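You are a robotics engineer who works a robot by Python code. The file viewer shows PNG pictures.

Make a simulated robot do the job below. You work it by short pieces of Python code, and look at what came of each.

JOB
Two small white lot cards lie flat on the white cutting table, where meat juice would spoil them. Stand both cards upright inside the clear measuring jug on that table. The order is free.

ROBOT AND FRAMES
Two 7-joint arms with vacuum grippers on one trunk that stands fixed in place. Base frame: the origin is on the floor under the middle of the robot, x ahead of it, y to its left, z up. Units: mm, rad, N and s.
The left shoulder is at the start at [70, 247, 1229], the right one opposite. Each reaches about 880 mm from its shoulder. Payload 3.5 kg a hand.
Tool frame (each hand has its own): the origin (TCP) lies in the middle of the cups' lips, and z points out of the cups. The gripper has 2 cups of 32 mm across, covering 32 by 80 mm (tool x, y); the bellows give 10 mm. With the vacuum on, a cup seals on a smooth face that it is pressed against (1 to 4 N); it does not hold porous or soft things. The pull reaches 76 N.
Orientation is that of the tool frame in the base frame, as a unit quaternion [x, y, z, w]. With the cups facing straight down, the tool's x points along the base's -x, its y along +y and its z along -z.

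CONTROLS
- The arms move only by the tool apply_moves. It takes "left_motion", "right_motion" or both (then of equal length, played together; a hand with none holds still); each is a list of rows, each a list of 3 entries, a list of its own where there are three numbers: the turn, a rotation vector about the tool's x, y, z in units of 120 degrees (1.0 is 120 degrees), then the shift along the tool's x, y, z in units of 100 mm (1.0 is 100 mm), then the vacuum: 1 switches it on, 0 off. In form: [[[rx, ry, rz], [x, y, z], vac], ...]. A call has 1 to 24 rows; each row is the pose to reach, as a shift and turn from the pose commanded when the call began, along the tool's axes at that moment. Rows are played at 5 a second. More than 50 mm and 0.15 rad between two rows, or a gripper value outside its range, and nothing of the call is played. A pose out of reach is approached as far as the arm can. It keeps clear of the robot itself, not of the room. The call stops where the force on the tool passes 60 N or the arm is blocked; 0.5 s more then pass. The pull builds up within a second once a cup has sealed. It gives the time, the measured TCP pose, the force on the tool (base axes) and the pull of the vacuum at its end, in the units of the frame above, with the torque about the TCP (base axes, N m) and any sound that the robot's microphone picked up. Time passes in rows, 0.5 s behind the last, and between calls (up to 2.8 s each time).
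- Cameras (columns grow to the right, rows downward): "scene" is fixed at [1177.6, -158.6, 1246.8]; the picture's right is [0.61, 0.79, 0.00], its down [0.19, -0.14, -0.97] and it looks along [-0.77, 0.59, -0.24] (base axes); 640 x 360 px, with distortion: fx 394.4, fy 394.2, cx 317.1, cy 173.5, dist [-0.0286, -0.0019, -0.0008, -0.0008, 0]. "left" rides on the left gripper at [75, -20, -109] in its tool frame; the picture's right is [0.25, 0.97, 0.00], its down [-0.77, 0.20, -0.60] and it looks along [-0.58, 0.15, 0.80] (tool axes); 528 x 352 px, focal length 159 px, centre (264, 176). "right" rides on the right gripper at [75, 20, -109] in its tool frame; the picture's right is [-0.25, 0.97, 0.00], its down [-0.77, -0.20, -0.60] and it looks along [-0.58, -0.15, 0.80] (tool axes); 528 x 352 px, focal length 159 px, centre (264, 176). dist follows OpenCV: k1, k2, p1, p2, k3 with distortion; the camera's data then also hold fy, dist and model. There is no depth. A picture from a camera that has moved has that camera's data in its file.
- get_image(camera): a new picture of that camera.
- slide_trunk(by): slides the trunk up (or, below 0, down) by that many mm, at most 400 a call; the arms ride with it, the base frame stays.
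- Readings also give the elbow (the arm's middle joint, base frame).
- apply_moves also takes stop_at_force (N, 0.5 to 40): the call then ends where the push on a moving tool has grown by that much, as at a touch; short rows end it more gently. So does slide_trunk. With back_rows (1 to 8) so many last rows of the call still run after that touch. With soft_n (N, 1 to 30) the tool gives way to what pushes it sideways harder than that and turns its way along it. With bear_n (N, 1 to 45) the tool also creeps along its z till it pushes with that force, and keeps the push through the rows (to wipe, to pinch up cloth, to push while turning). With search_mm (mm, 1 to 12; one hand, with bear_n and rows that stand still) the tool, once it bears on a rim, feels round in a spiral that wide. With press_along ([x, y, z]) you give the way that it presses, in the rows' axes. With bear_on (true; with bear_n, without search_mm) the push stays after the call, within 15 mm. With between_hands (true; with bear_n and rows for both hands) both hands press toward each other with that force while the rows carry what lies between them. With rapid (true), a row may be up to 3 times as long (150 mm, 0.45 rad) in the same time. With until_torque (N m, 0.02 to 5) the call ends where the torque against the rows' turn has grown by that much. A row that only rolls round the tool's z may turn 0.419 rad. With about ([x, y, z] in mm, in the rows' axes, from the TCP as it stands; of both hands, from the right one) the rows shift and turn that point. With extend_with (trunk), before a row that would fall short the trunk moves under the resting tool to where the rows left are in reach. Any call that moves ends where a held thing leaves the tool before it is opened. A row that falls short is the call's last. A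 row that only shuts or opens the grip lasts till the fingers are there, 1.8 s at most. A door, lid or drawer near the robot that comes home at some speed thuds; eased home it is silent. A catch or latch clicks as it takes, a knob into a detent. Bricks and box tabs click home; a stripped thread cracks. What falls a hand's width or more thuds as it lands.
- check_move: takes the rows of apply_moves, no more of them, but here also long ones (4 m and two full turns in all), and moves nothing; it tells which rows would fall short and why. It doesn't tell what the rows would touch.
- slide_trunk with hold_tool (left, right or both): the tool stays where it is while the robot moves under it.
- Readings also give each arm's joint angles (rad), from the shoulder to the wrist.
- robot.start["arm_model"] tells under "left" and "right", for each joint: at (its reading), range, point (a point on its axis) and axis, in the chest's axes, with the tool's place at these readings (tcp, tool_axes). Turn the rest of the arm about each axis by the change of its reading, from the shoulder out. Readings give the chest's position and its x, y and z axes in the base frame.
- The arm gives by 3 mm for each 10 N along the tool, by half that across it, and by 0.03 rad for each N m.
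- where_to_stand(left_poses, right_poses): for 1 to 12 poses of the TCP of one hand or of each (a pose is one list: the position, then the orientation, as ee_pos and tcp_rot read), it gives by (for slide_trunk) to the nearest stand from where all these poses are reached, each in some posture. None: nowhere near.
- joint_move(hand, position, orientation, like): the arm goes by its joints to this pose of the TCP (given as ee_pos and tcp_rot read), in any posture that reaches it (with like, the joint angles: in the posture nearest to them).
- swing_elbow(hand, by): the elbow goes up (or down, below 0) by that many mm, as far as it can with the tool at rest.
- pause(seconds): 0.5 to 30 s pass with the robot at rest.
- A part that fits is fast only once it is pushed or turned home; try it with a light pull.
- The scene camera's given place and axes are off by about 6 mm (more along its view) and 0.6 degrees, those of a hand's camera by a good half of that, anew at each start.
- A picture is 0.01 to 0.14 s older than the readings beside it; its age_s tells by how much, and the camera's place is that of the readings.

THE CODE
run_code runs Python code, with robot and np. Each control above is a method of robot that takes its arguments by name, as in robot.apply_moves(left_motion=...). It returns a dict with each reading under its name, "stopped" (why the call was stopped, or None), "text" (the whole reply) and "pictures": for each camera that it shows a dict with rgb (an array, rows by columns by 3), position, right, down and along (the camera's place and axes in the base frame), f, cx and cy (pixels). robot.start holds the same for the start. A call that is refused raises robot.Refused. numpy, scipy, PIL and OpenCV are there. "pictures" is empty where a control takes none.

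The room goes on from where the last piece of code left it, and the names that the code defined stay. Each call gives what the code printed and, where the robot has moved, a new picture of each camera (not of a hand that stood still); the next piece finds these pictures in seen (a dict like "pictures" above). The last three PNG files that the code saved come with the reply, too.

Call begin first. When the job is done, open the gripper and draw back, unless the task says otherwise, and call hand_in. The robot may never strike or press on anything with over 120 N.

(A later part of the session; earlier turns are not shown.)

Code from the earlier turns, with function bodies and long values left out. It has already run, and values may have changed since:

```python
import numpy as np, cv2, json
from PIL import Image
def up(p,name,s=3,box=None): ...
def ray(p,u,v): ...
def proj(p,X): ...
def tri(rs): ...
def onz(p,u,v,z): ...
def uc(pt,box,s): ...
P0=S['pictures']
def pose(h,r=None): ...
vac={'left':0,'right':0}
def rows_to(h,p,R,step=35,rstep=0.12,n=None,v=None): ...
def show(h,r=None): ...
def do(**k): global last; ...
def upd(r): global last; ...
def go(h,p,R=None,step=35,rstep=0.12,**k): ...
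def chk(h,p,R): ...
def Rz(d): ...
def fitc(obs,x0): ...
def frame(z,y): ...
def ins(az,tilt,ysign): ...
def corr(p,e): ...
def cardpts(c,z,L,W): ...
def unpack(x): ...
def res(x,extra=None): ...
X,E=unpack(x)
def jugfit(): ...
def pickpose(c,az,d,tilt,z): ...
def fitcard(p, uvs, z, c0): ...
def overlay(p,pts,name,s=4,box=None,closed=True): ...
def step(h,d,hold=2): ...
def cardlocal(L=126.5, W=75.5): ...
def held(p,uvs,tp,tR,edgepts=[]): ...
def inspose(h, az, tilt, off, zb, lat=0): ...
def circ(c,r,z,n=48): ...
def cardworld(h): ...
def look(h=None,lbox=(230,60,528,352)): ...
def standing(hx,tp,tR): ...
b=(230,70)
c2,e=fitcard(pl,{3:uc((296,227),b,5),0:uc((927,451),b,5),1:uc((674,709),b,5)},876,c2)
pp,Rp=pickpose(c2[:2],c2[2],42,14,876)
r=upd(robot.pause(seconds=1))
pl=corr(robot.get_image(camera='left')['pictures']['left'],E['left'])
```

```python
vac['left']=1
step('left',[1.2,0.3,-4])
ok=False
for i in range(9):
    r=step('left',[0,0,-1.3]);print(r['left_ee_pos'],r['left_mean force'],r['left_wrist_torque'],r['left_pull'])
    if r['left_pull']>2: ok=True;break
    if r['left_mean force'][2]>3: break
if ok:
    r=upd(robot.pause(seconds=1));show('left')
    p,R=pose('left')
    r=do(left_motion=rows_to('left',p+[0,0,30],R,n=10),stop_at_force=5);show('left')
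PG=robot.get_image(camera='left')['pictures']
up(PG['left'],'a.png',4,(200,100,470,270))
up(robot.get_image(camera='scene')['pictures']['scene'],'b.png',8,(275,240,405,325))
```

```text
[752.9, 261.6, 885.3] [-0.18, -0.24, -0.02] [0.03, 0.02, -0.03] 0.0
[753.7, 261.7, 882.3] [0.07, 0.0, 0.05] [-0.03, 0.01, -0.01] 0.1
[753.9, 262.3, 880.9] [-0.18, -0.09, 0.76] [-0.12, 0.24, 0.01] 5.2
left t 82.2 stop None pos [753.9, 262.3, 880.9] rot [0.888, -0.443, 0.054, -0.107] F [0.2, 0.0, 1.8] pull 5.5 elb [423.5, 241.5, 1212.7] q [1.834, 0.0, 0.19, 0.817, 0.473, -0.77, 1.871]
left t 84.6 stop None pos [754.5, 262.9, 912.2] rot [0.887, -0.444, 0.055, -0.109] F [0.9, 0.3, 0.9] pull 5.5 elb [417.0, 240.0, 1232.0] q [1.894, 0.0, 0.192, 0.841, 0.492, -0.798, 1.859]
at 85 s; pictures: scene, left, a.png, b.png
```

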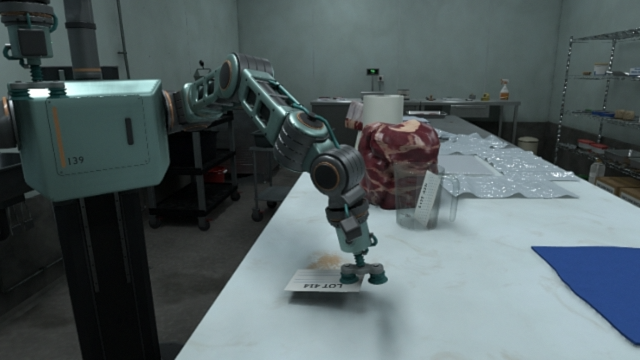

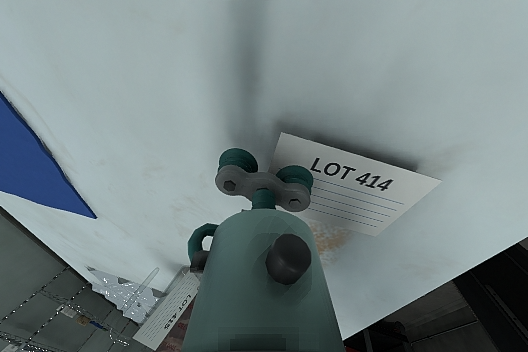

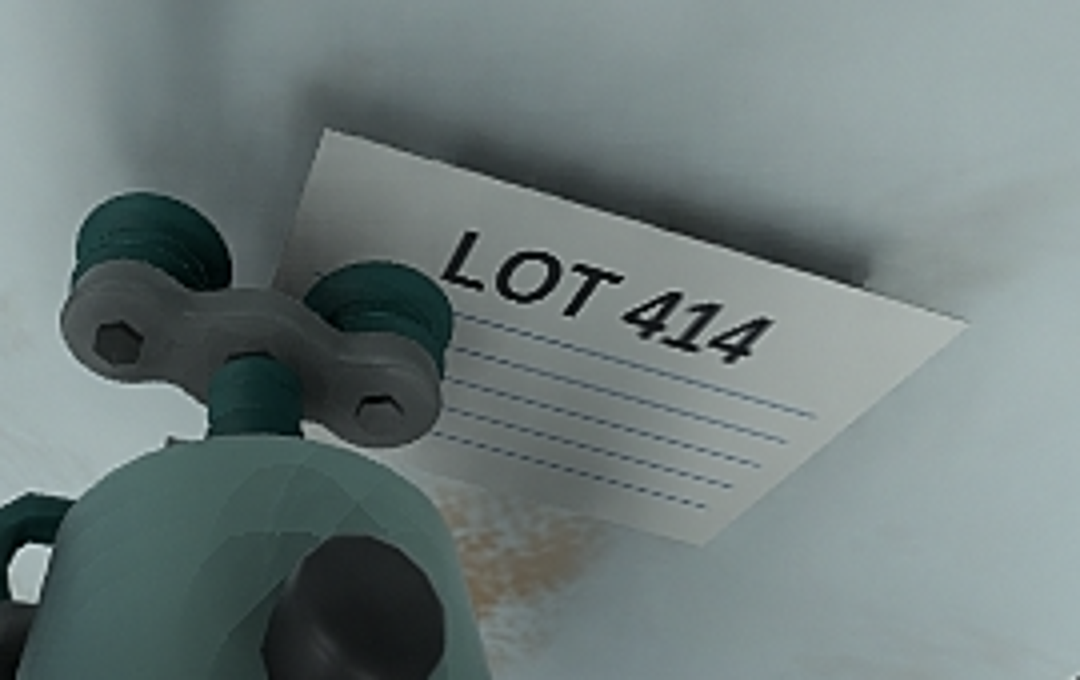

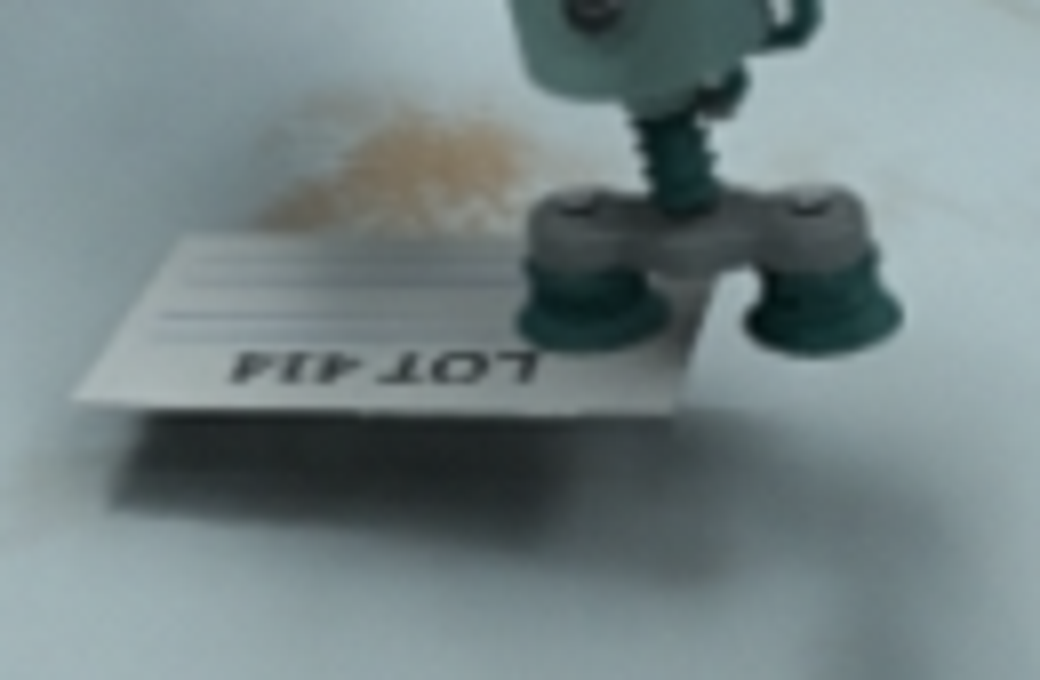

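```python
b=(200,100)
tp,tR=pose('left')
h2,e=held(corr(PG['left'],E['left']),{0:uc((326,127),b,4),1:uc((969,322),b,4),2:uc((703,547),b,4)},tp,tR,[((0,3),uc((273,280),b,4)),((2,3),uc((425,477),b,4))])
print(h2[:3],np.degrees(h2[3:]),e)
go('left',tp+[-40,20,120],tR,step=20)
r=upd(robot.slide_trunk(by=80));show('left')
AZ=61
pi_,Ri=inspose(h2,AZ,12,5,920);print(pi_)
go('left',[640,380,1170],None,step=25)
chk('left',[600,500,1200],Ri)
go('left',[600,500,1200],Ri,step=25,rstep=0.08)
chk('left',pi_,Ri)
pl,ps=look(h2)
```

```text
[ 2.9  4.7 -5.2] [-4.9 -0.9  0.2] [ 0.   0.1  0.1 -0.2 -0.2  0.2  0.  -0.1]
left t 86.4 stop None pos [712.4, 281.2, 1031.0] rot [0.887, -0.445, 0.054, -0.111] F [-0.4, 0.7, -0.4] pull 6.0 elb [374.8, 261.6, 1337.2] q [2.213, 0.061, 0.218, 1.126, 0.565, -0.824, 1.805]
left t 87.9 stop None pos [713.2, 280.5, 1110.9] rot [0.888, -0.443, 0.053, -0.112] F [-0.2, -0.1, 0.4] pull 6.0 elb [373.4, 262.1, 1418.6] q [2.215, 0.056, 0.206, 1.129, 0.546, -0.826, 1.82]
[ 600.3  640.5 1047.7]
left t 89.7 stop None pos [638.3, 380.4, 1169.4] rot [0.887, -0.445, 0.055, -0.112] F [-0.5, 0.5, -0.4] pull 5.5 elb [304.3, 329.9, 1488.0] q [2.492, 0.239, 0.11, 1.431, 0.557, -0.764, 1.679]
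every row is in reach
left t 93.4 stop None pos [601.3, 500.6, 1200.2] rot [0.726, -0.191, 0.172, -0.638] F [-0.4, 0.3, -0.3] pull 5.3 elb [345.2, 231.0, 1461.8] q [2.353, -0.047, -0.119, 1.862, 1.063, 0.374, 2.552]
every row is in reach
card [[ 634.   475.9 1196.2]
 [ 621.   452.5 1072.6]
 [ 554.9  489.  1072.6]
 [ 567.9  512.4 1196.2]] radii [139.8 158.4 121.4  95.8]
at 93 s; pictures: scene, right, left, a.png, b.png
```

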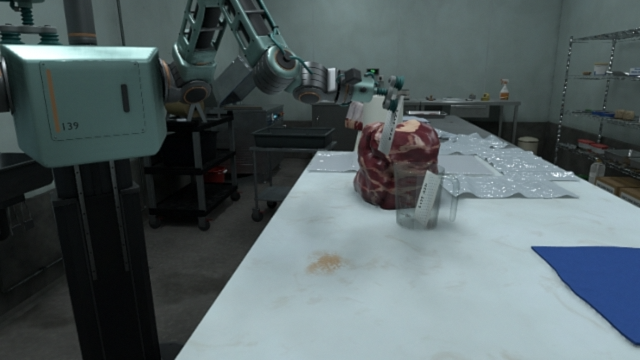

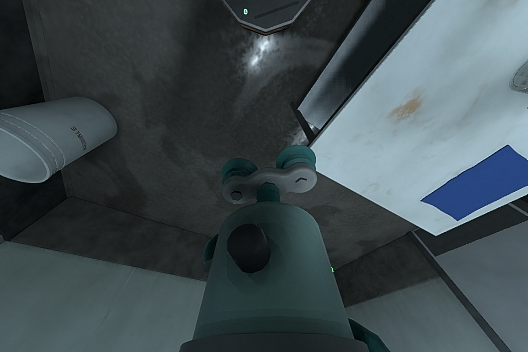

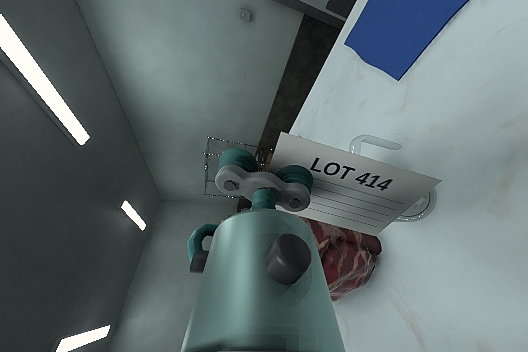

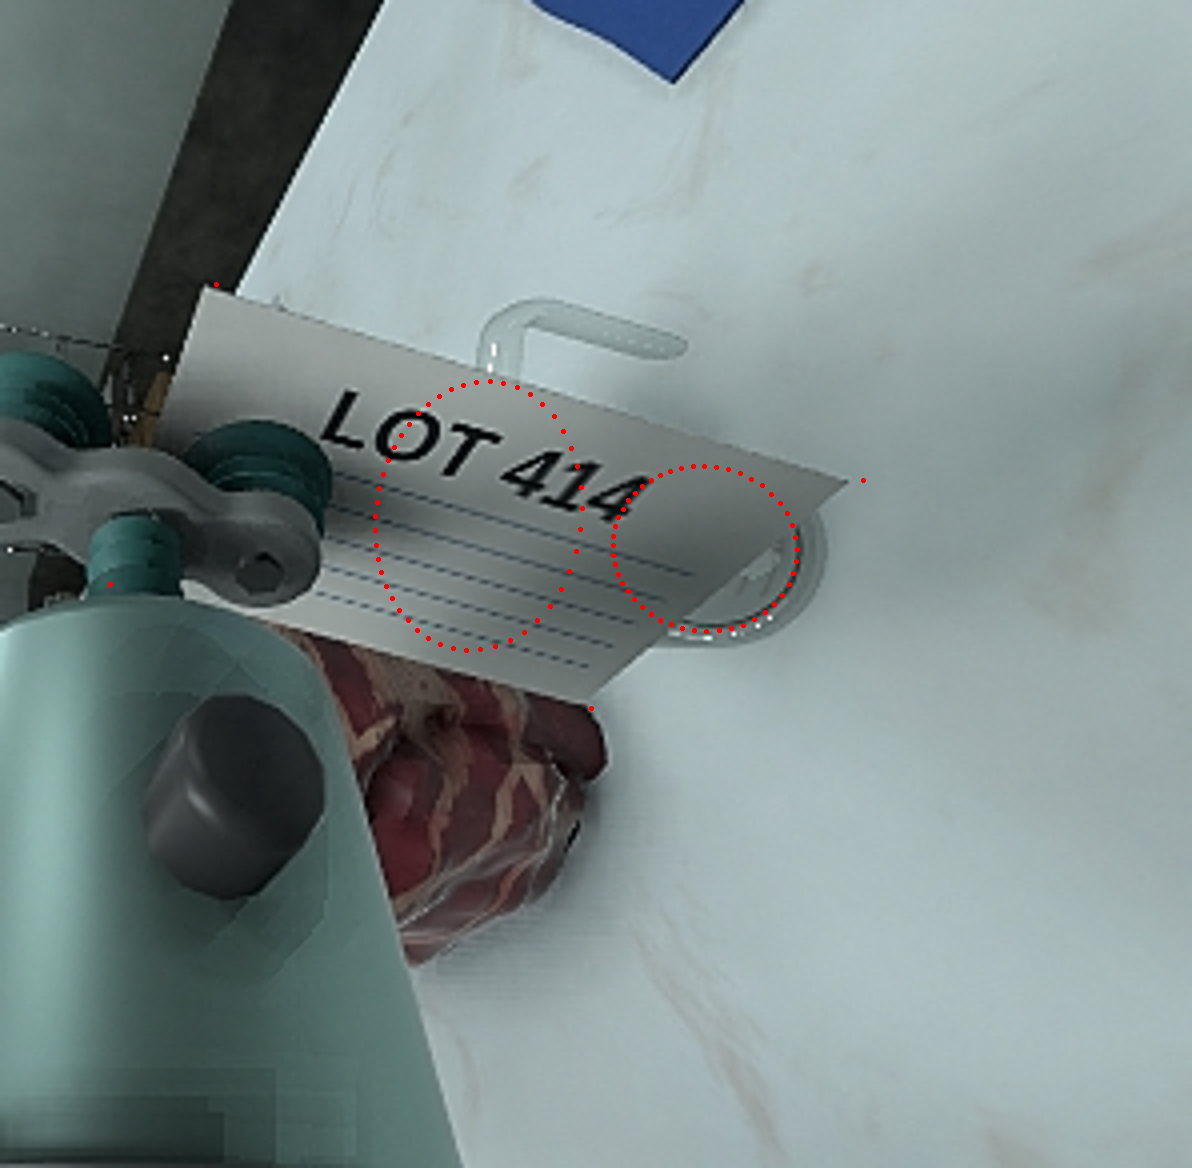

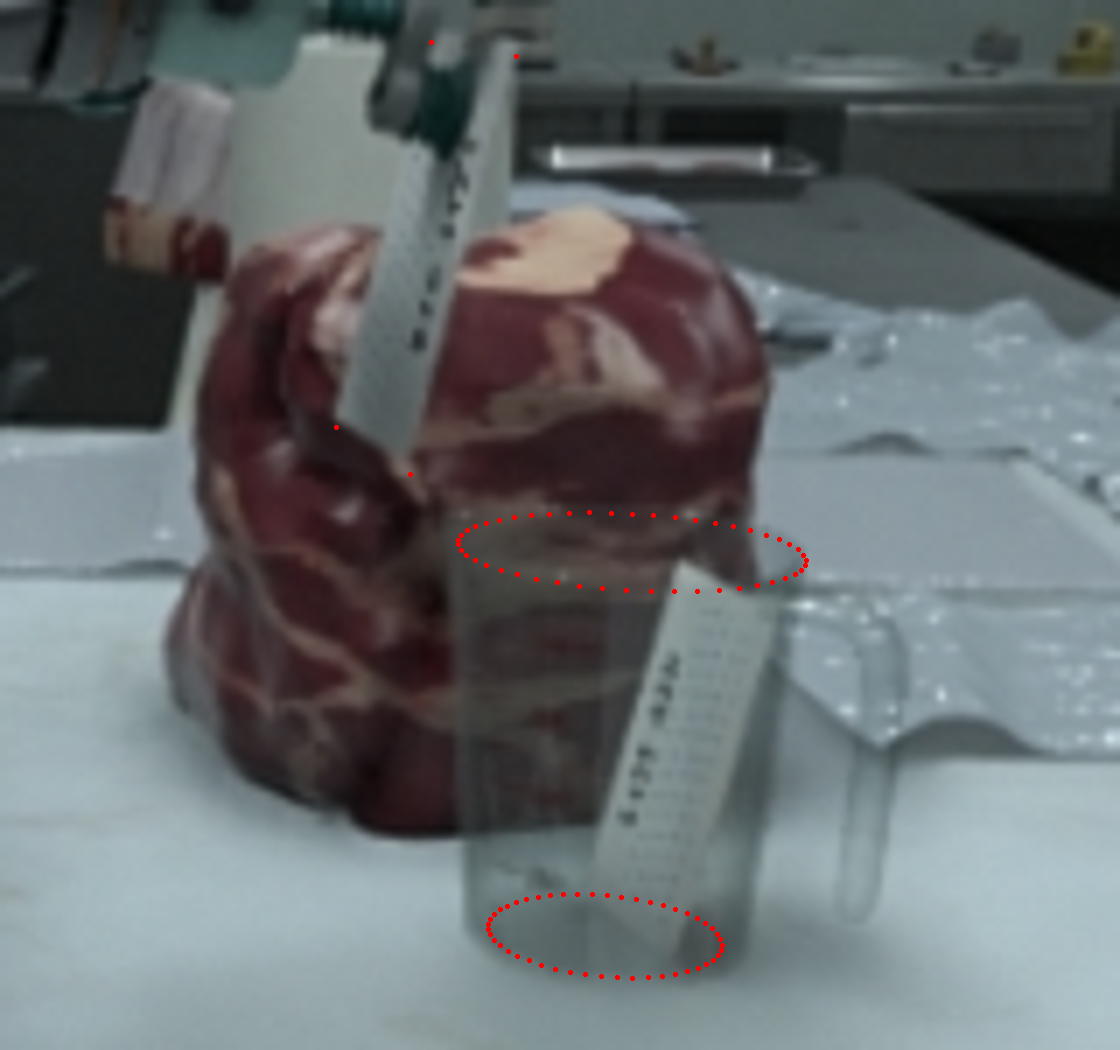

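```python
p,R=inspose(h2,AZ,12,4,1045)
go('left',p+[0,0,20],R,step=25)
go('left',p,R,step=10)
pl,ps=look(h2)
```

```text
left t 95.2 stop None pos [598.7, 640.6, 1193.7] rot [0.725, -0.19, 0.173, -0.638] F [0.3, -0.1, -1.2] pull 5.8 elb [345.4, 334.9, 1444.1] q [2.327, 0.209, -0.323, 1.696, 0.796, 0.553, 2.29]
left t 96.2 stop None pos [600.2, 639.7, 1172.7] rot [0.723, -0.192, 0.171, -0.642] F [-0.5, 0.5, -0.2] pull 5.4 elb [351.1, 330.8, 1430.1] q [2.274, 0.213, -0.305, 1.688, 0.831, 0.576, 2.332]
card [[ 632.9  615.  1168.5]
 [ 619.9  592.9 1044.6]
 [ 553.8  629.5 1045. ]
 [ 566.8  651.6 1168.9]] radii [48.8 37.7 38.4 48.3]
at 96 s; pictures: scene, left, a.png, b.png
```

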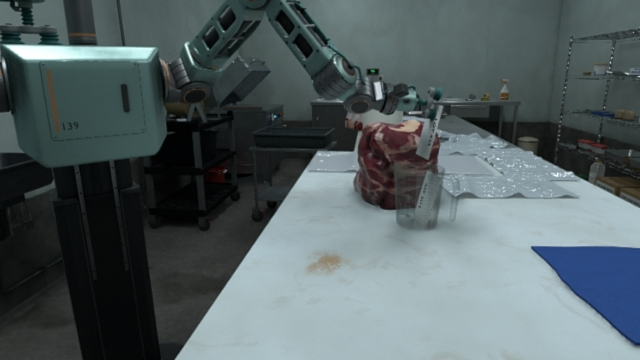

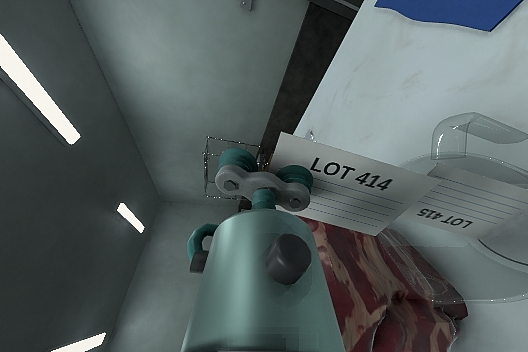

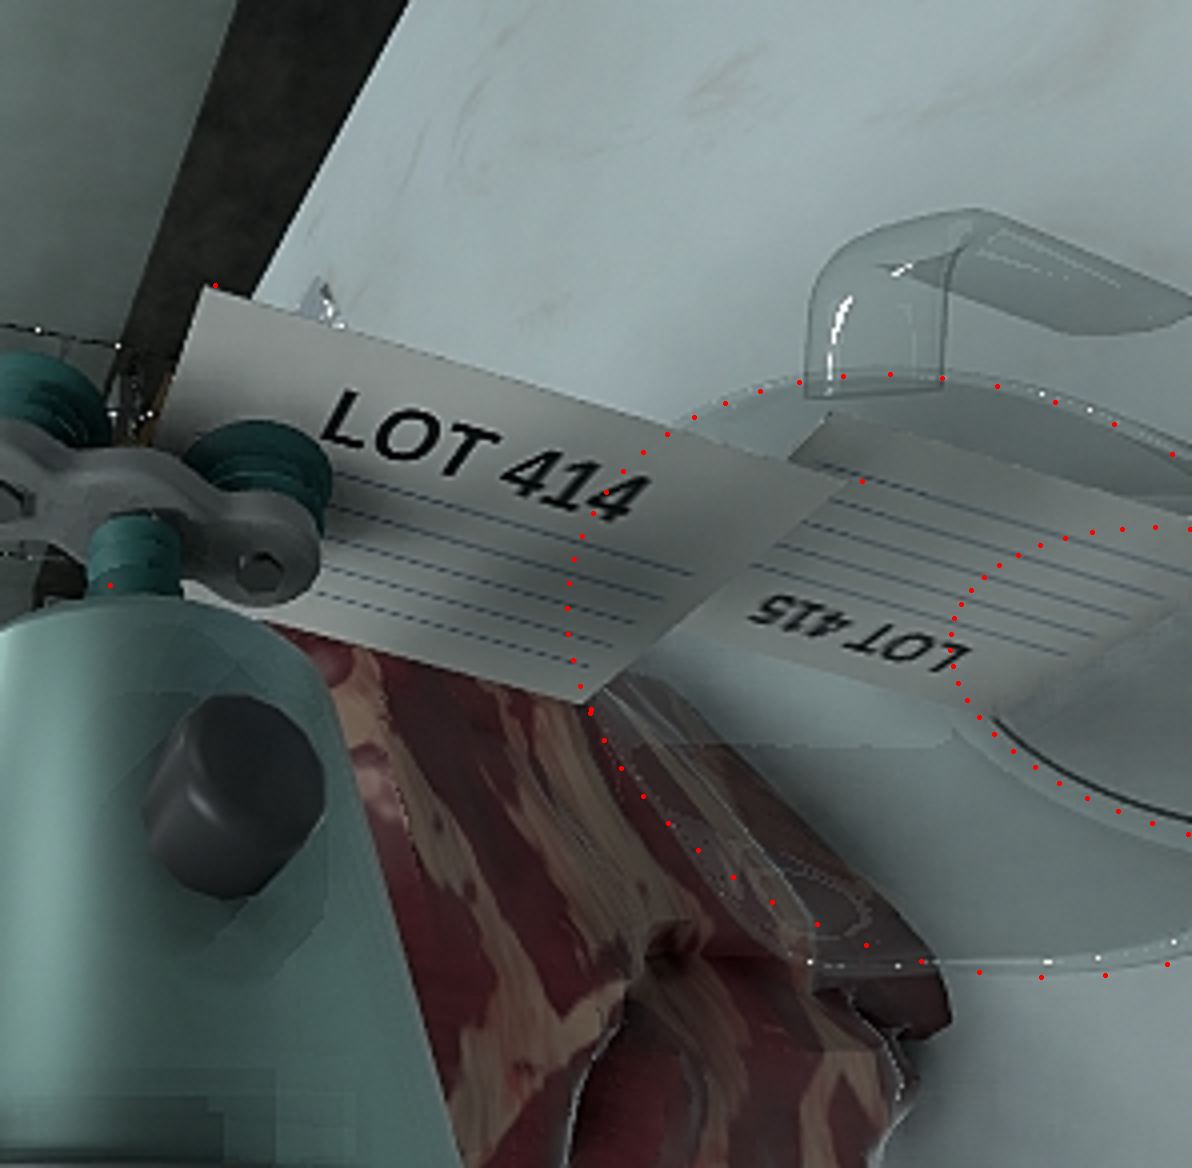

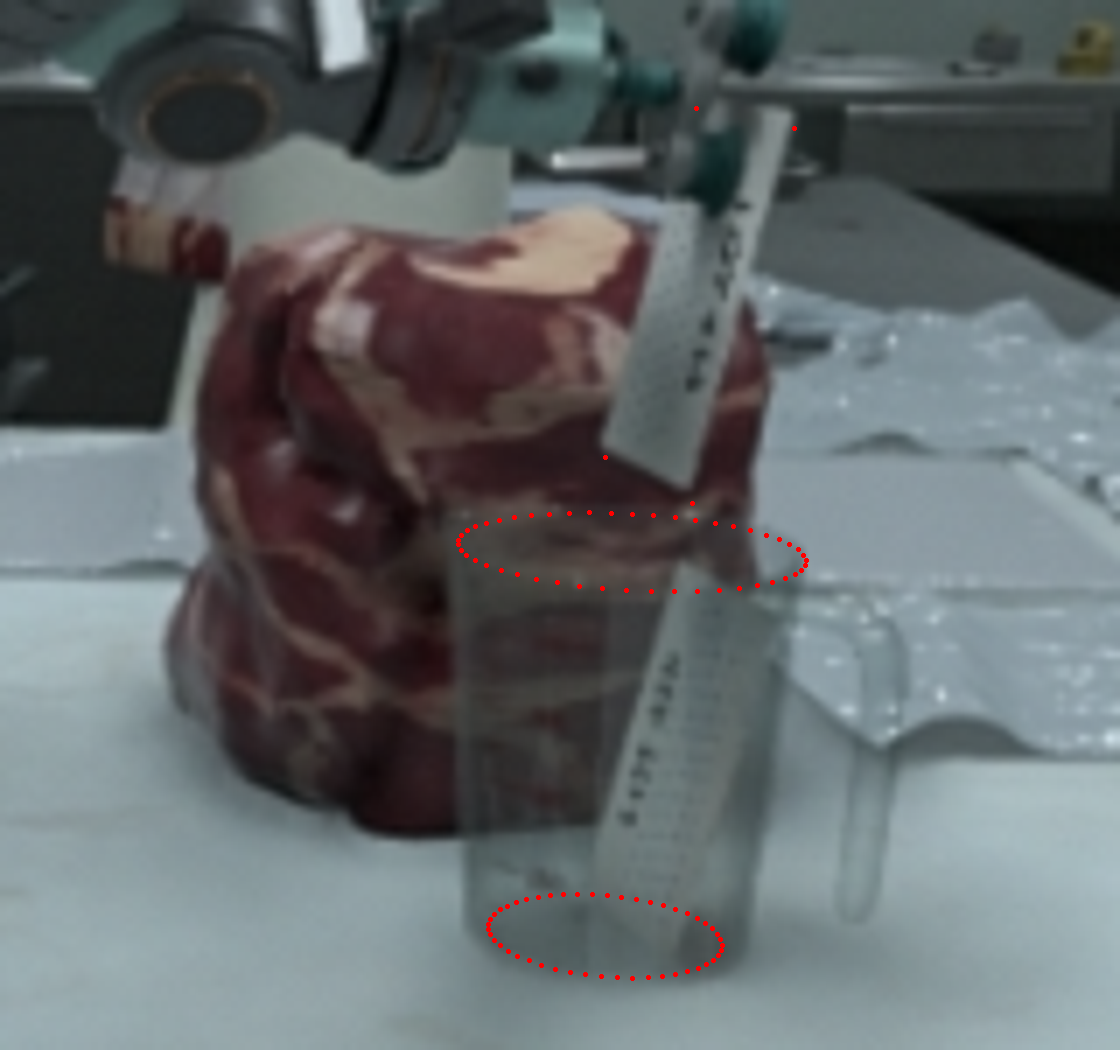

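```python
p,R=inspose(h2,AZ,12,3,945)
r=go('left',p,R,step=5,stop_at_force=3)
if not r['stopped']:
    p,R=inspose(h2,AZ,12,5,921)
    go('left',p,R,step=2,stop_at_force=2)
r=upd(robot.pause(seconds=0.6));print(r['left_mean force'])
pl,ps=look(h2)
```

```text
left t 100.6 stop None pos [599.9, 637.4, 1071.4] rot [0.725, -0.191, 0.173, -0.639] F [0.5, 0.1, 0.4] pull 5.2 elb [394.2, 344.6, 1352.8] q [2.026, 0.25, -0.232, 1.599, 0.934, 0.648, 2.505]
left t 103.4 stop None pos [600.8, 639.8, 1048.9] rot [0.725, -0.19, 0.173, -0.638] F [-0.4, 0.3, 0.4] pull 5.7 elb [401.0, 342.8, 1331.9] q [1.958, 0.251, -0.23, 1.56, 0.942, 0.651, 2.541]
[-0.16, -0.17, -0.26]
card [[ 633.7  615.1 1044.7]
 [ 621.1  591.8  921. ]
 [ 555.   628.3  920.9]
 [ 567.7  651.6 1044.6]] radii [49.6 39.2 36.8 48.1]
at 104 s; pictures: scene, left, a.png, b.png
```

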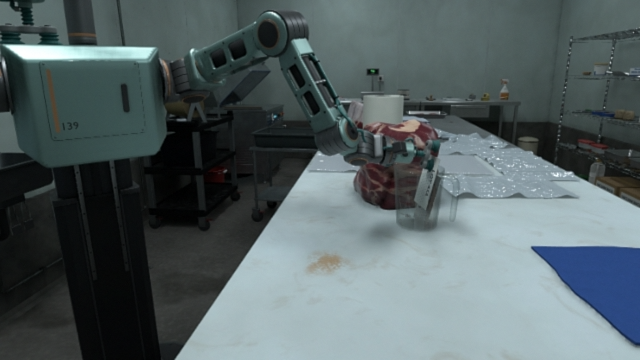

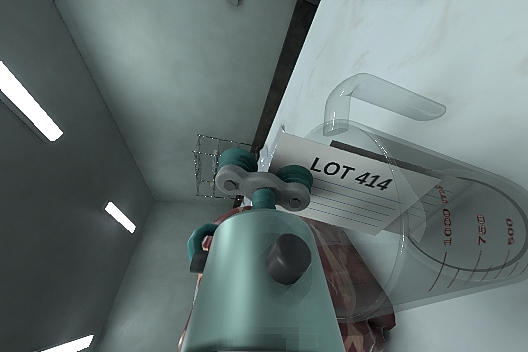

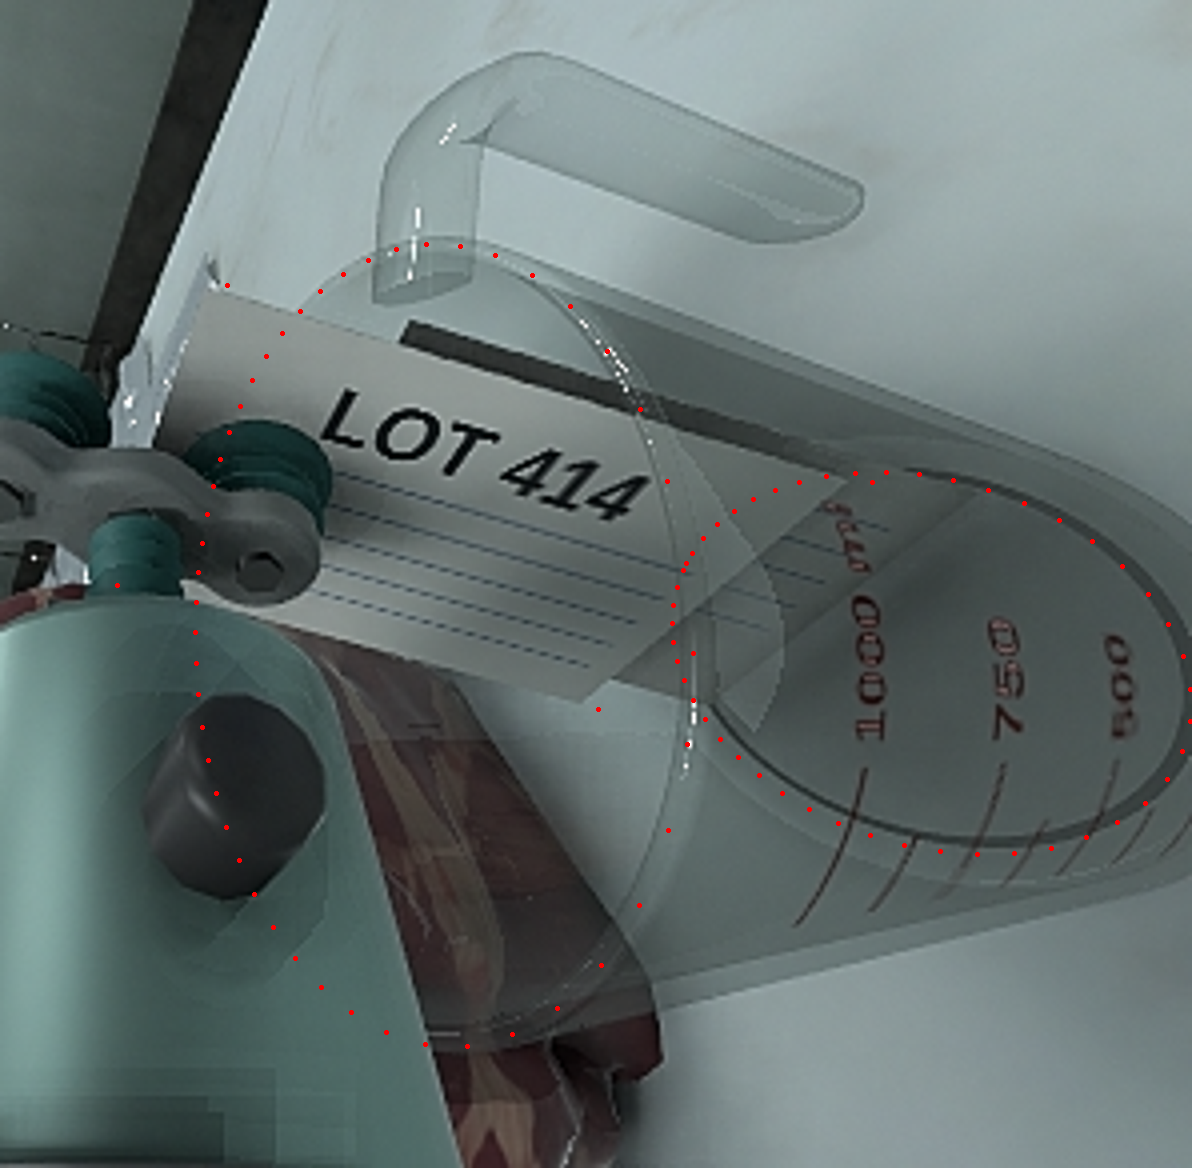

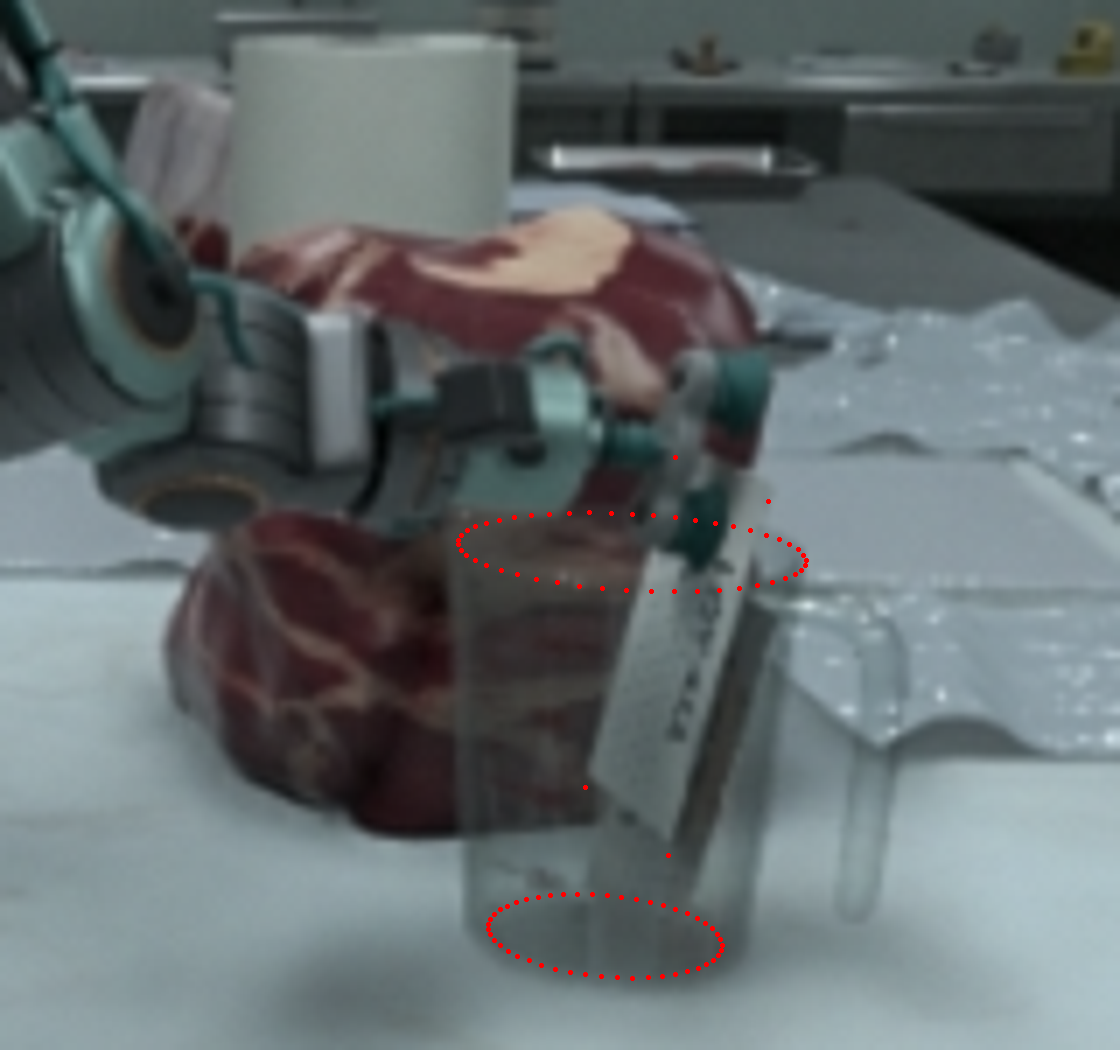

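```python
vac['left']=0
r=do(left_motion=[[[0,0,0],[0,0,0],0]]*7);print(r['text'])
pl,ps=look()
```

```text
time: 106.1
left_ee_pos: [601.1, 639.9, 1048.4]
left_tcp_rot: [0.725, -0.19, 0.173, -0.638]
left_wrist_force: [0.6, 0.5, 0.2]
left_mean force: [0.0, -0.13, -0.1]
left_wrist_torque: [-0.04, 0.0, 0.01]
left_pull: 0.0
left_joint angles: [1.957, 0.251, -0.23, 1.559, 0.941, 0.651, 2.539]
left_elbow: [400.8, 341.6, 1331.9]
right_ee_pos: [440.3, -120.4, 1292.8]
right_tcp_rot: [0.0, 1.0, 0.001, -0.001]
right_wrist_force: [0.0, 0.9, 0.7]
right_mean force: [0.09, -0.12, 0.02]
right_wrist_torque: [-0.02, 0.0, 0.01]
right_pull: 0.1
right_joint angles: [2.768, 0.255, 0.915, 1.78, 1.093, -1.065, -0.178]
right_elbow: [218.8, -312.9, 1549.6]
left joints allow a turn about the tool's z of: [6.283, -4.189]
trunk travel left (down, up): [-725.0, 115.0]
chest position: [0.4, 1.8, 1229.1]
chest axes: [[1.0, 0.0, -0.0002], [0.0, 1.0, -0.0001], [0.0002, 0.0001, 1.0]]
at 106 s; pictures: scene, left, a.png, b.png
```

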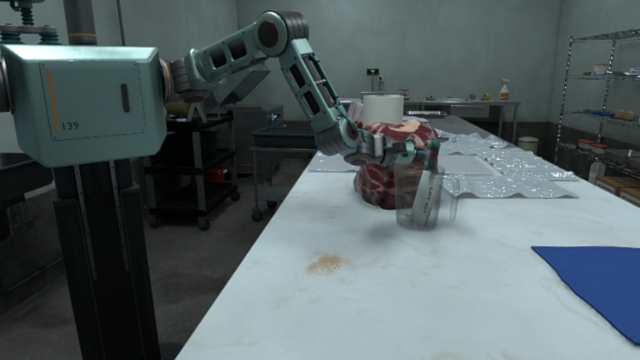

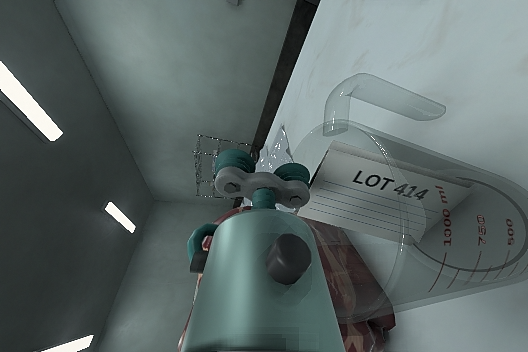

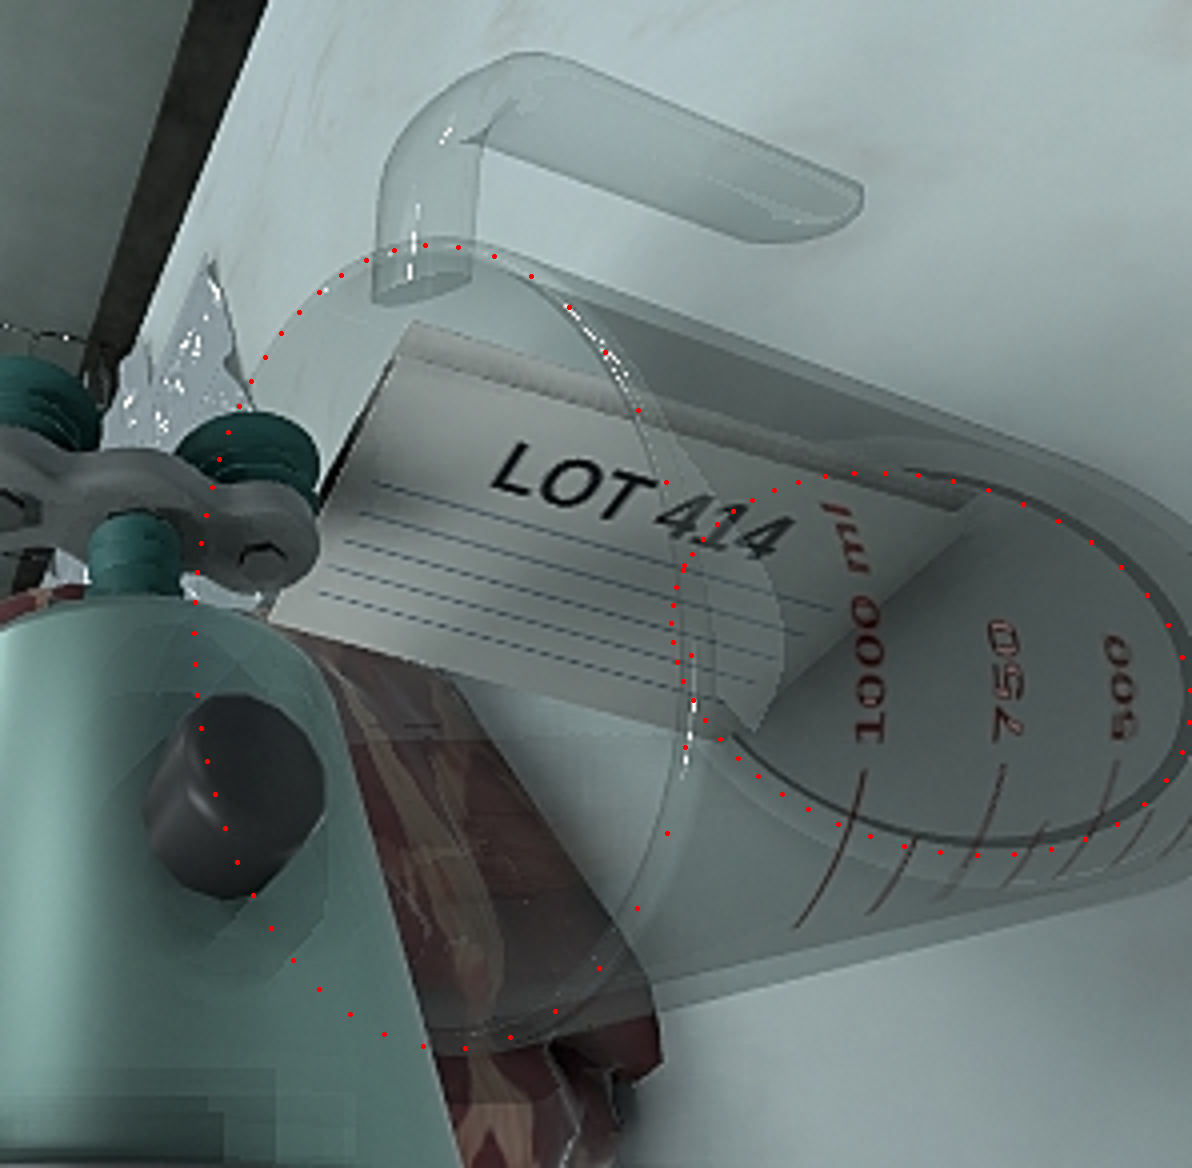

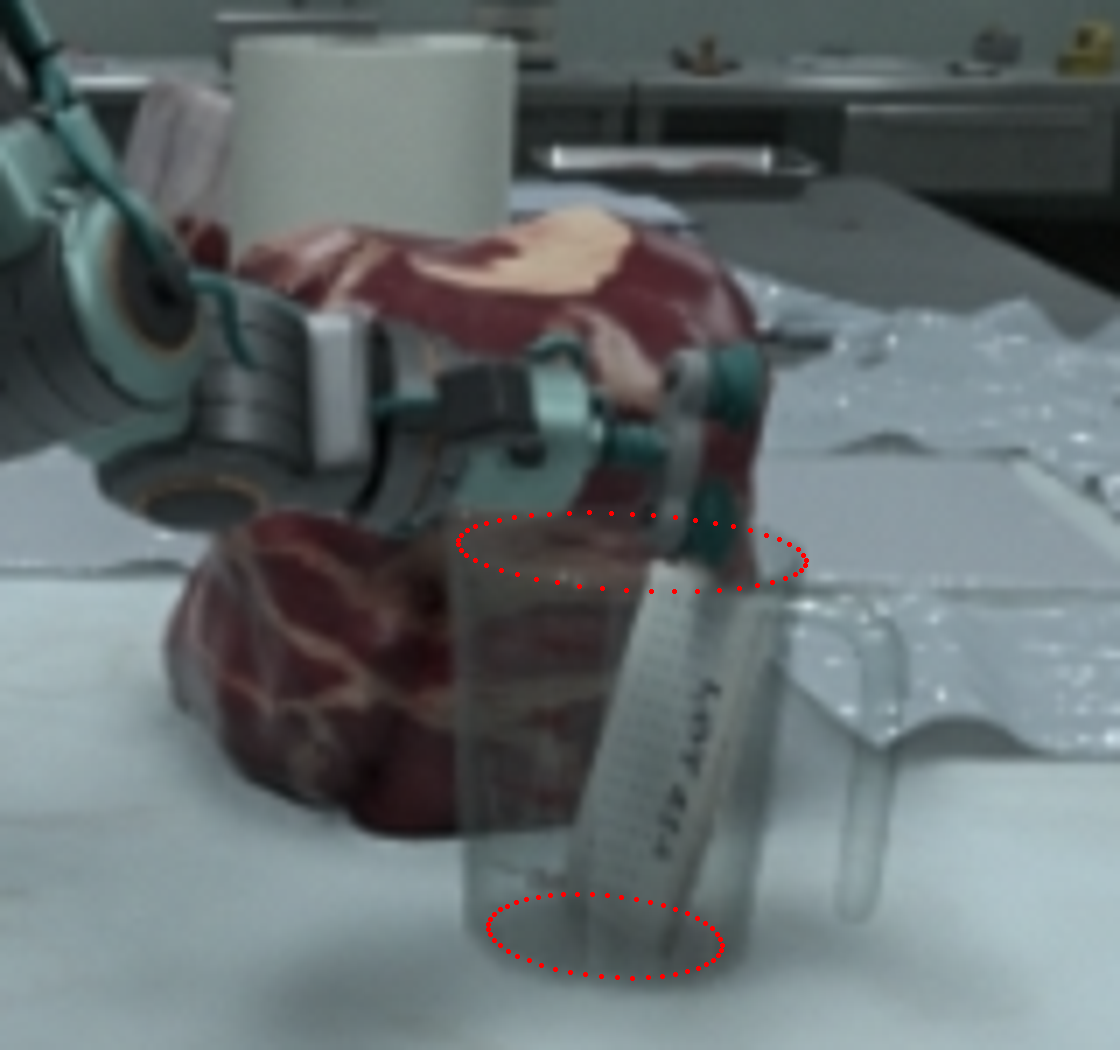

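```python
b=(230,60);tp,tR=pose('left')
hx,e=held(pl,{0:uc((398,354),b,4),1:uc((972,519),b,4),2:uc((720,742),b,4),3:uc((269,622),b,4)},tp,tR);print(e)
W2=standing(hx,tp,tR)
go('left',tp+[0,0,40],tR,step=8)
go('left',tp+[0,0,150],tR,step=25)
go('left',[570,480,1230],tR,step=25)
A=robot.get_image(camera='left')['pictures']['left']
r=upd(robot.pause(seconds=10));show('left');show('right')
Bp=robot.get_image(camera='left')['pictures']['left'];sc2=robot.get_image(camera='scene')['pictures']['scene']
Image.fromarray(np.hstack([A['rgb'][120:260,290:450],Bp['rgb'][120:260,290:450]]).astype(np.uint8)).resize((1280,560),Image.BICUBIC).save('a.png')
Image.fromarray(np.hstack([P0['scene']['rgb'][90:240,340:480],sc2['rgb'][90:240,340:480]]).astype(np.uint8)).resize((1400,750),Image.BICUBIC).save('b.png')
```

```text
[ 0.1  0.2 -0.  -0.1  0.   0.1 -0.2 -0.1]
off,lat,z [[  38.3  -30.6 1001.8]
 [   6.8  -34.5  879.4]
 [  -0.5   40.6  878.9]
 [  31.    44.5 1001.3]] lean 14.536650696172861
left t 107.5 stop None pos [601.0, 641.9, 1088.5] rot [0.725, -0.191, 0.173, -0.639] F [0.7, 0.6, 0.1] pull 0.1 elb [388.3, 339.4, 1368.1] q [2.066, 0.246, -0.255, 1.614, 0.906, 0.637, 2.477]
left t 108.9 stop None pos [598.9, 638.8, 1199.0] rot [0.725, -0.19, 0.173, -0.638] F [0.1, -0.8, 0.3] pull 0.2 elb [339.7, 331.4, 1449.6] q [2.344, 0.201, -0.328, 1.698, 0.787, 0.539, 2.278]
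left t 110.8 stop None pos [571.3, 479.8, 1230.3] rot [0.725, -0.19, 0.173, -0.638] F [0.3, 0.4, -0.4] pull 0.1 elb [315.1, 216.0, 1488.4] q [2.47, -0.099, -0.089, 2.0, 1.086, 0.344, 2.592]
left t 120.8 stop None pos [571.3, 479.3, 1230.6] rot [0.725, -0.19, 0.173, -0.638] F [0.4, -0.4, 1.1] pull 0.0 elb [315.1, 216.0, 1488.4] q [2.47, -0.099, -0.089, 2.0, 1.084, 0.344, 2.592]
right t 120.8 stop None pos [438.1, -122.3, 1293.1] rot [0.0, 1.0, 0.001, -0.001] F [-1.2, -0.5, -0.6] pull 0.0 elb [216.8, -313.4, 1549.1] q [2.768, 0.253, 0.915, 1.78, 1.093, -1.065, -0.178]
at 121 s; pictures: scene, left, a.png, b.png
```

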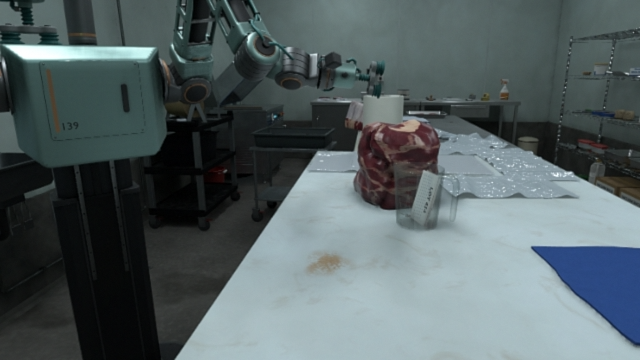

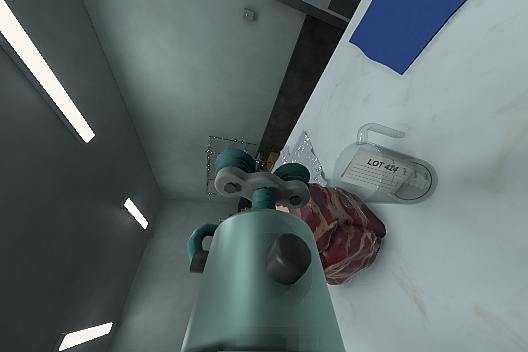

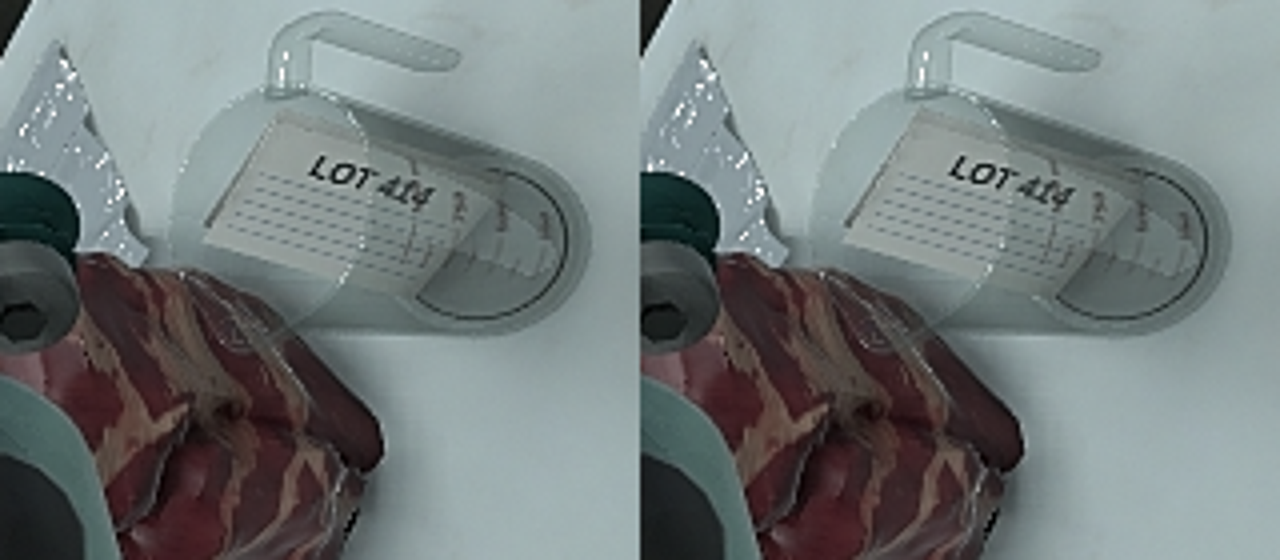

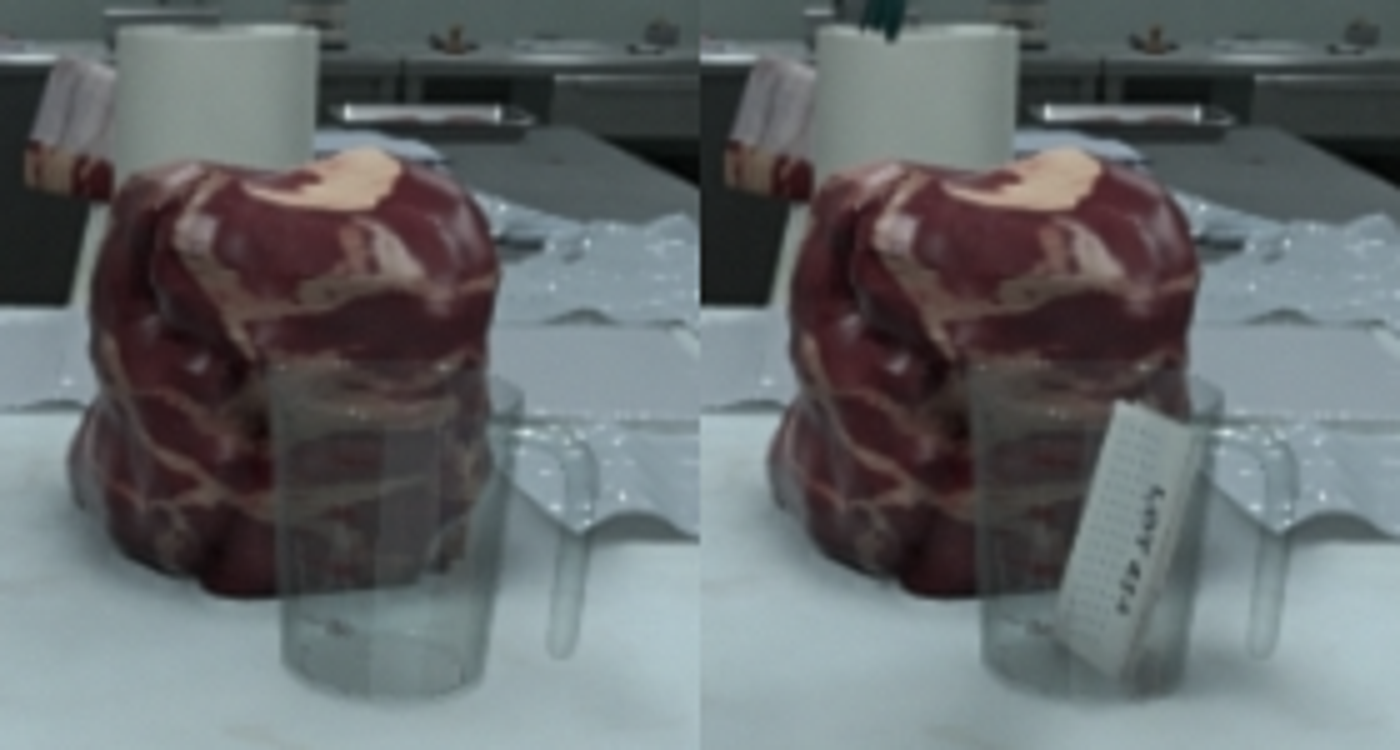

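Request:
hand_in()

```text
Handed in.
```

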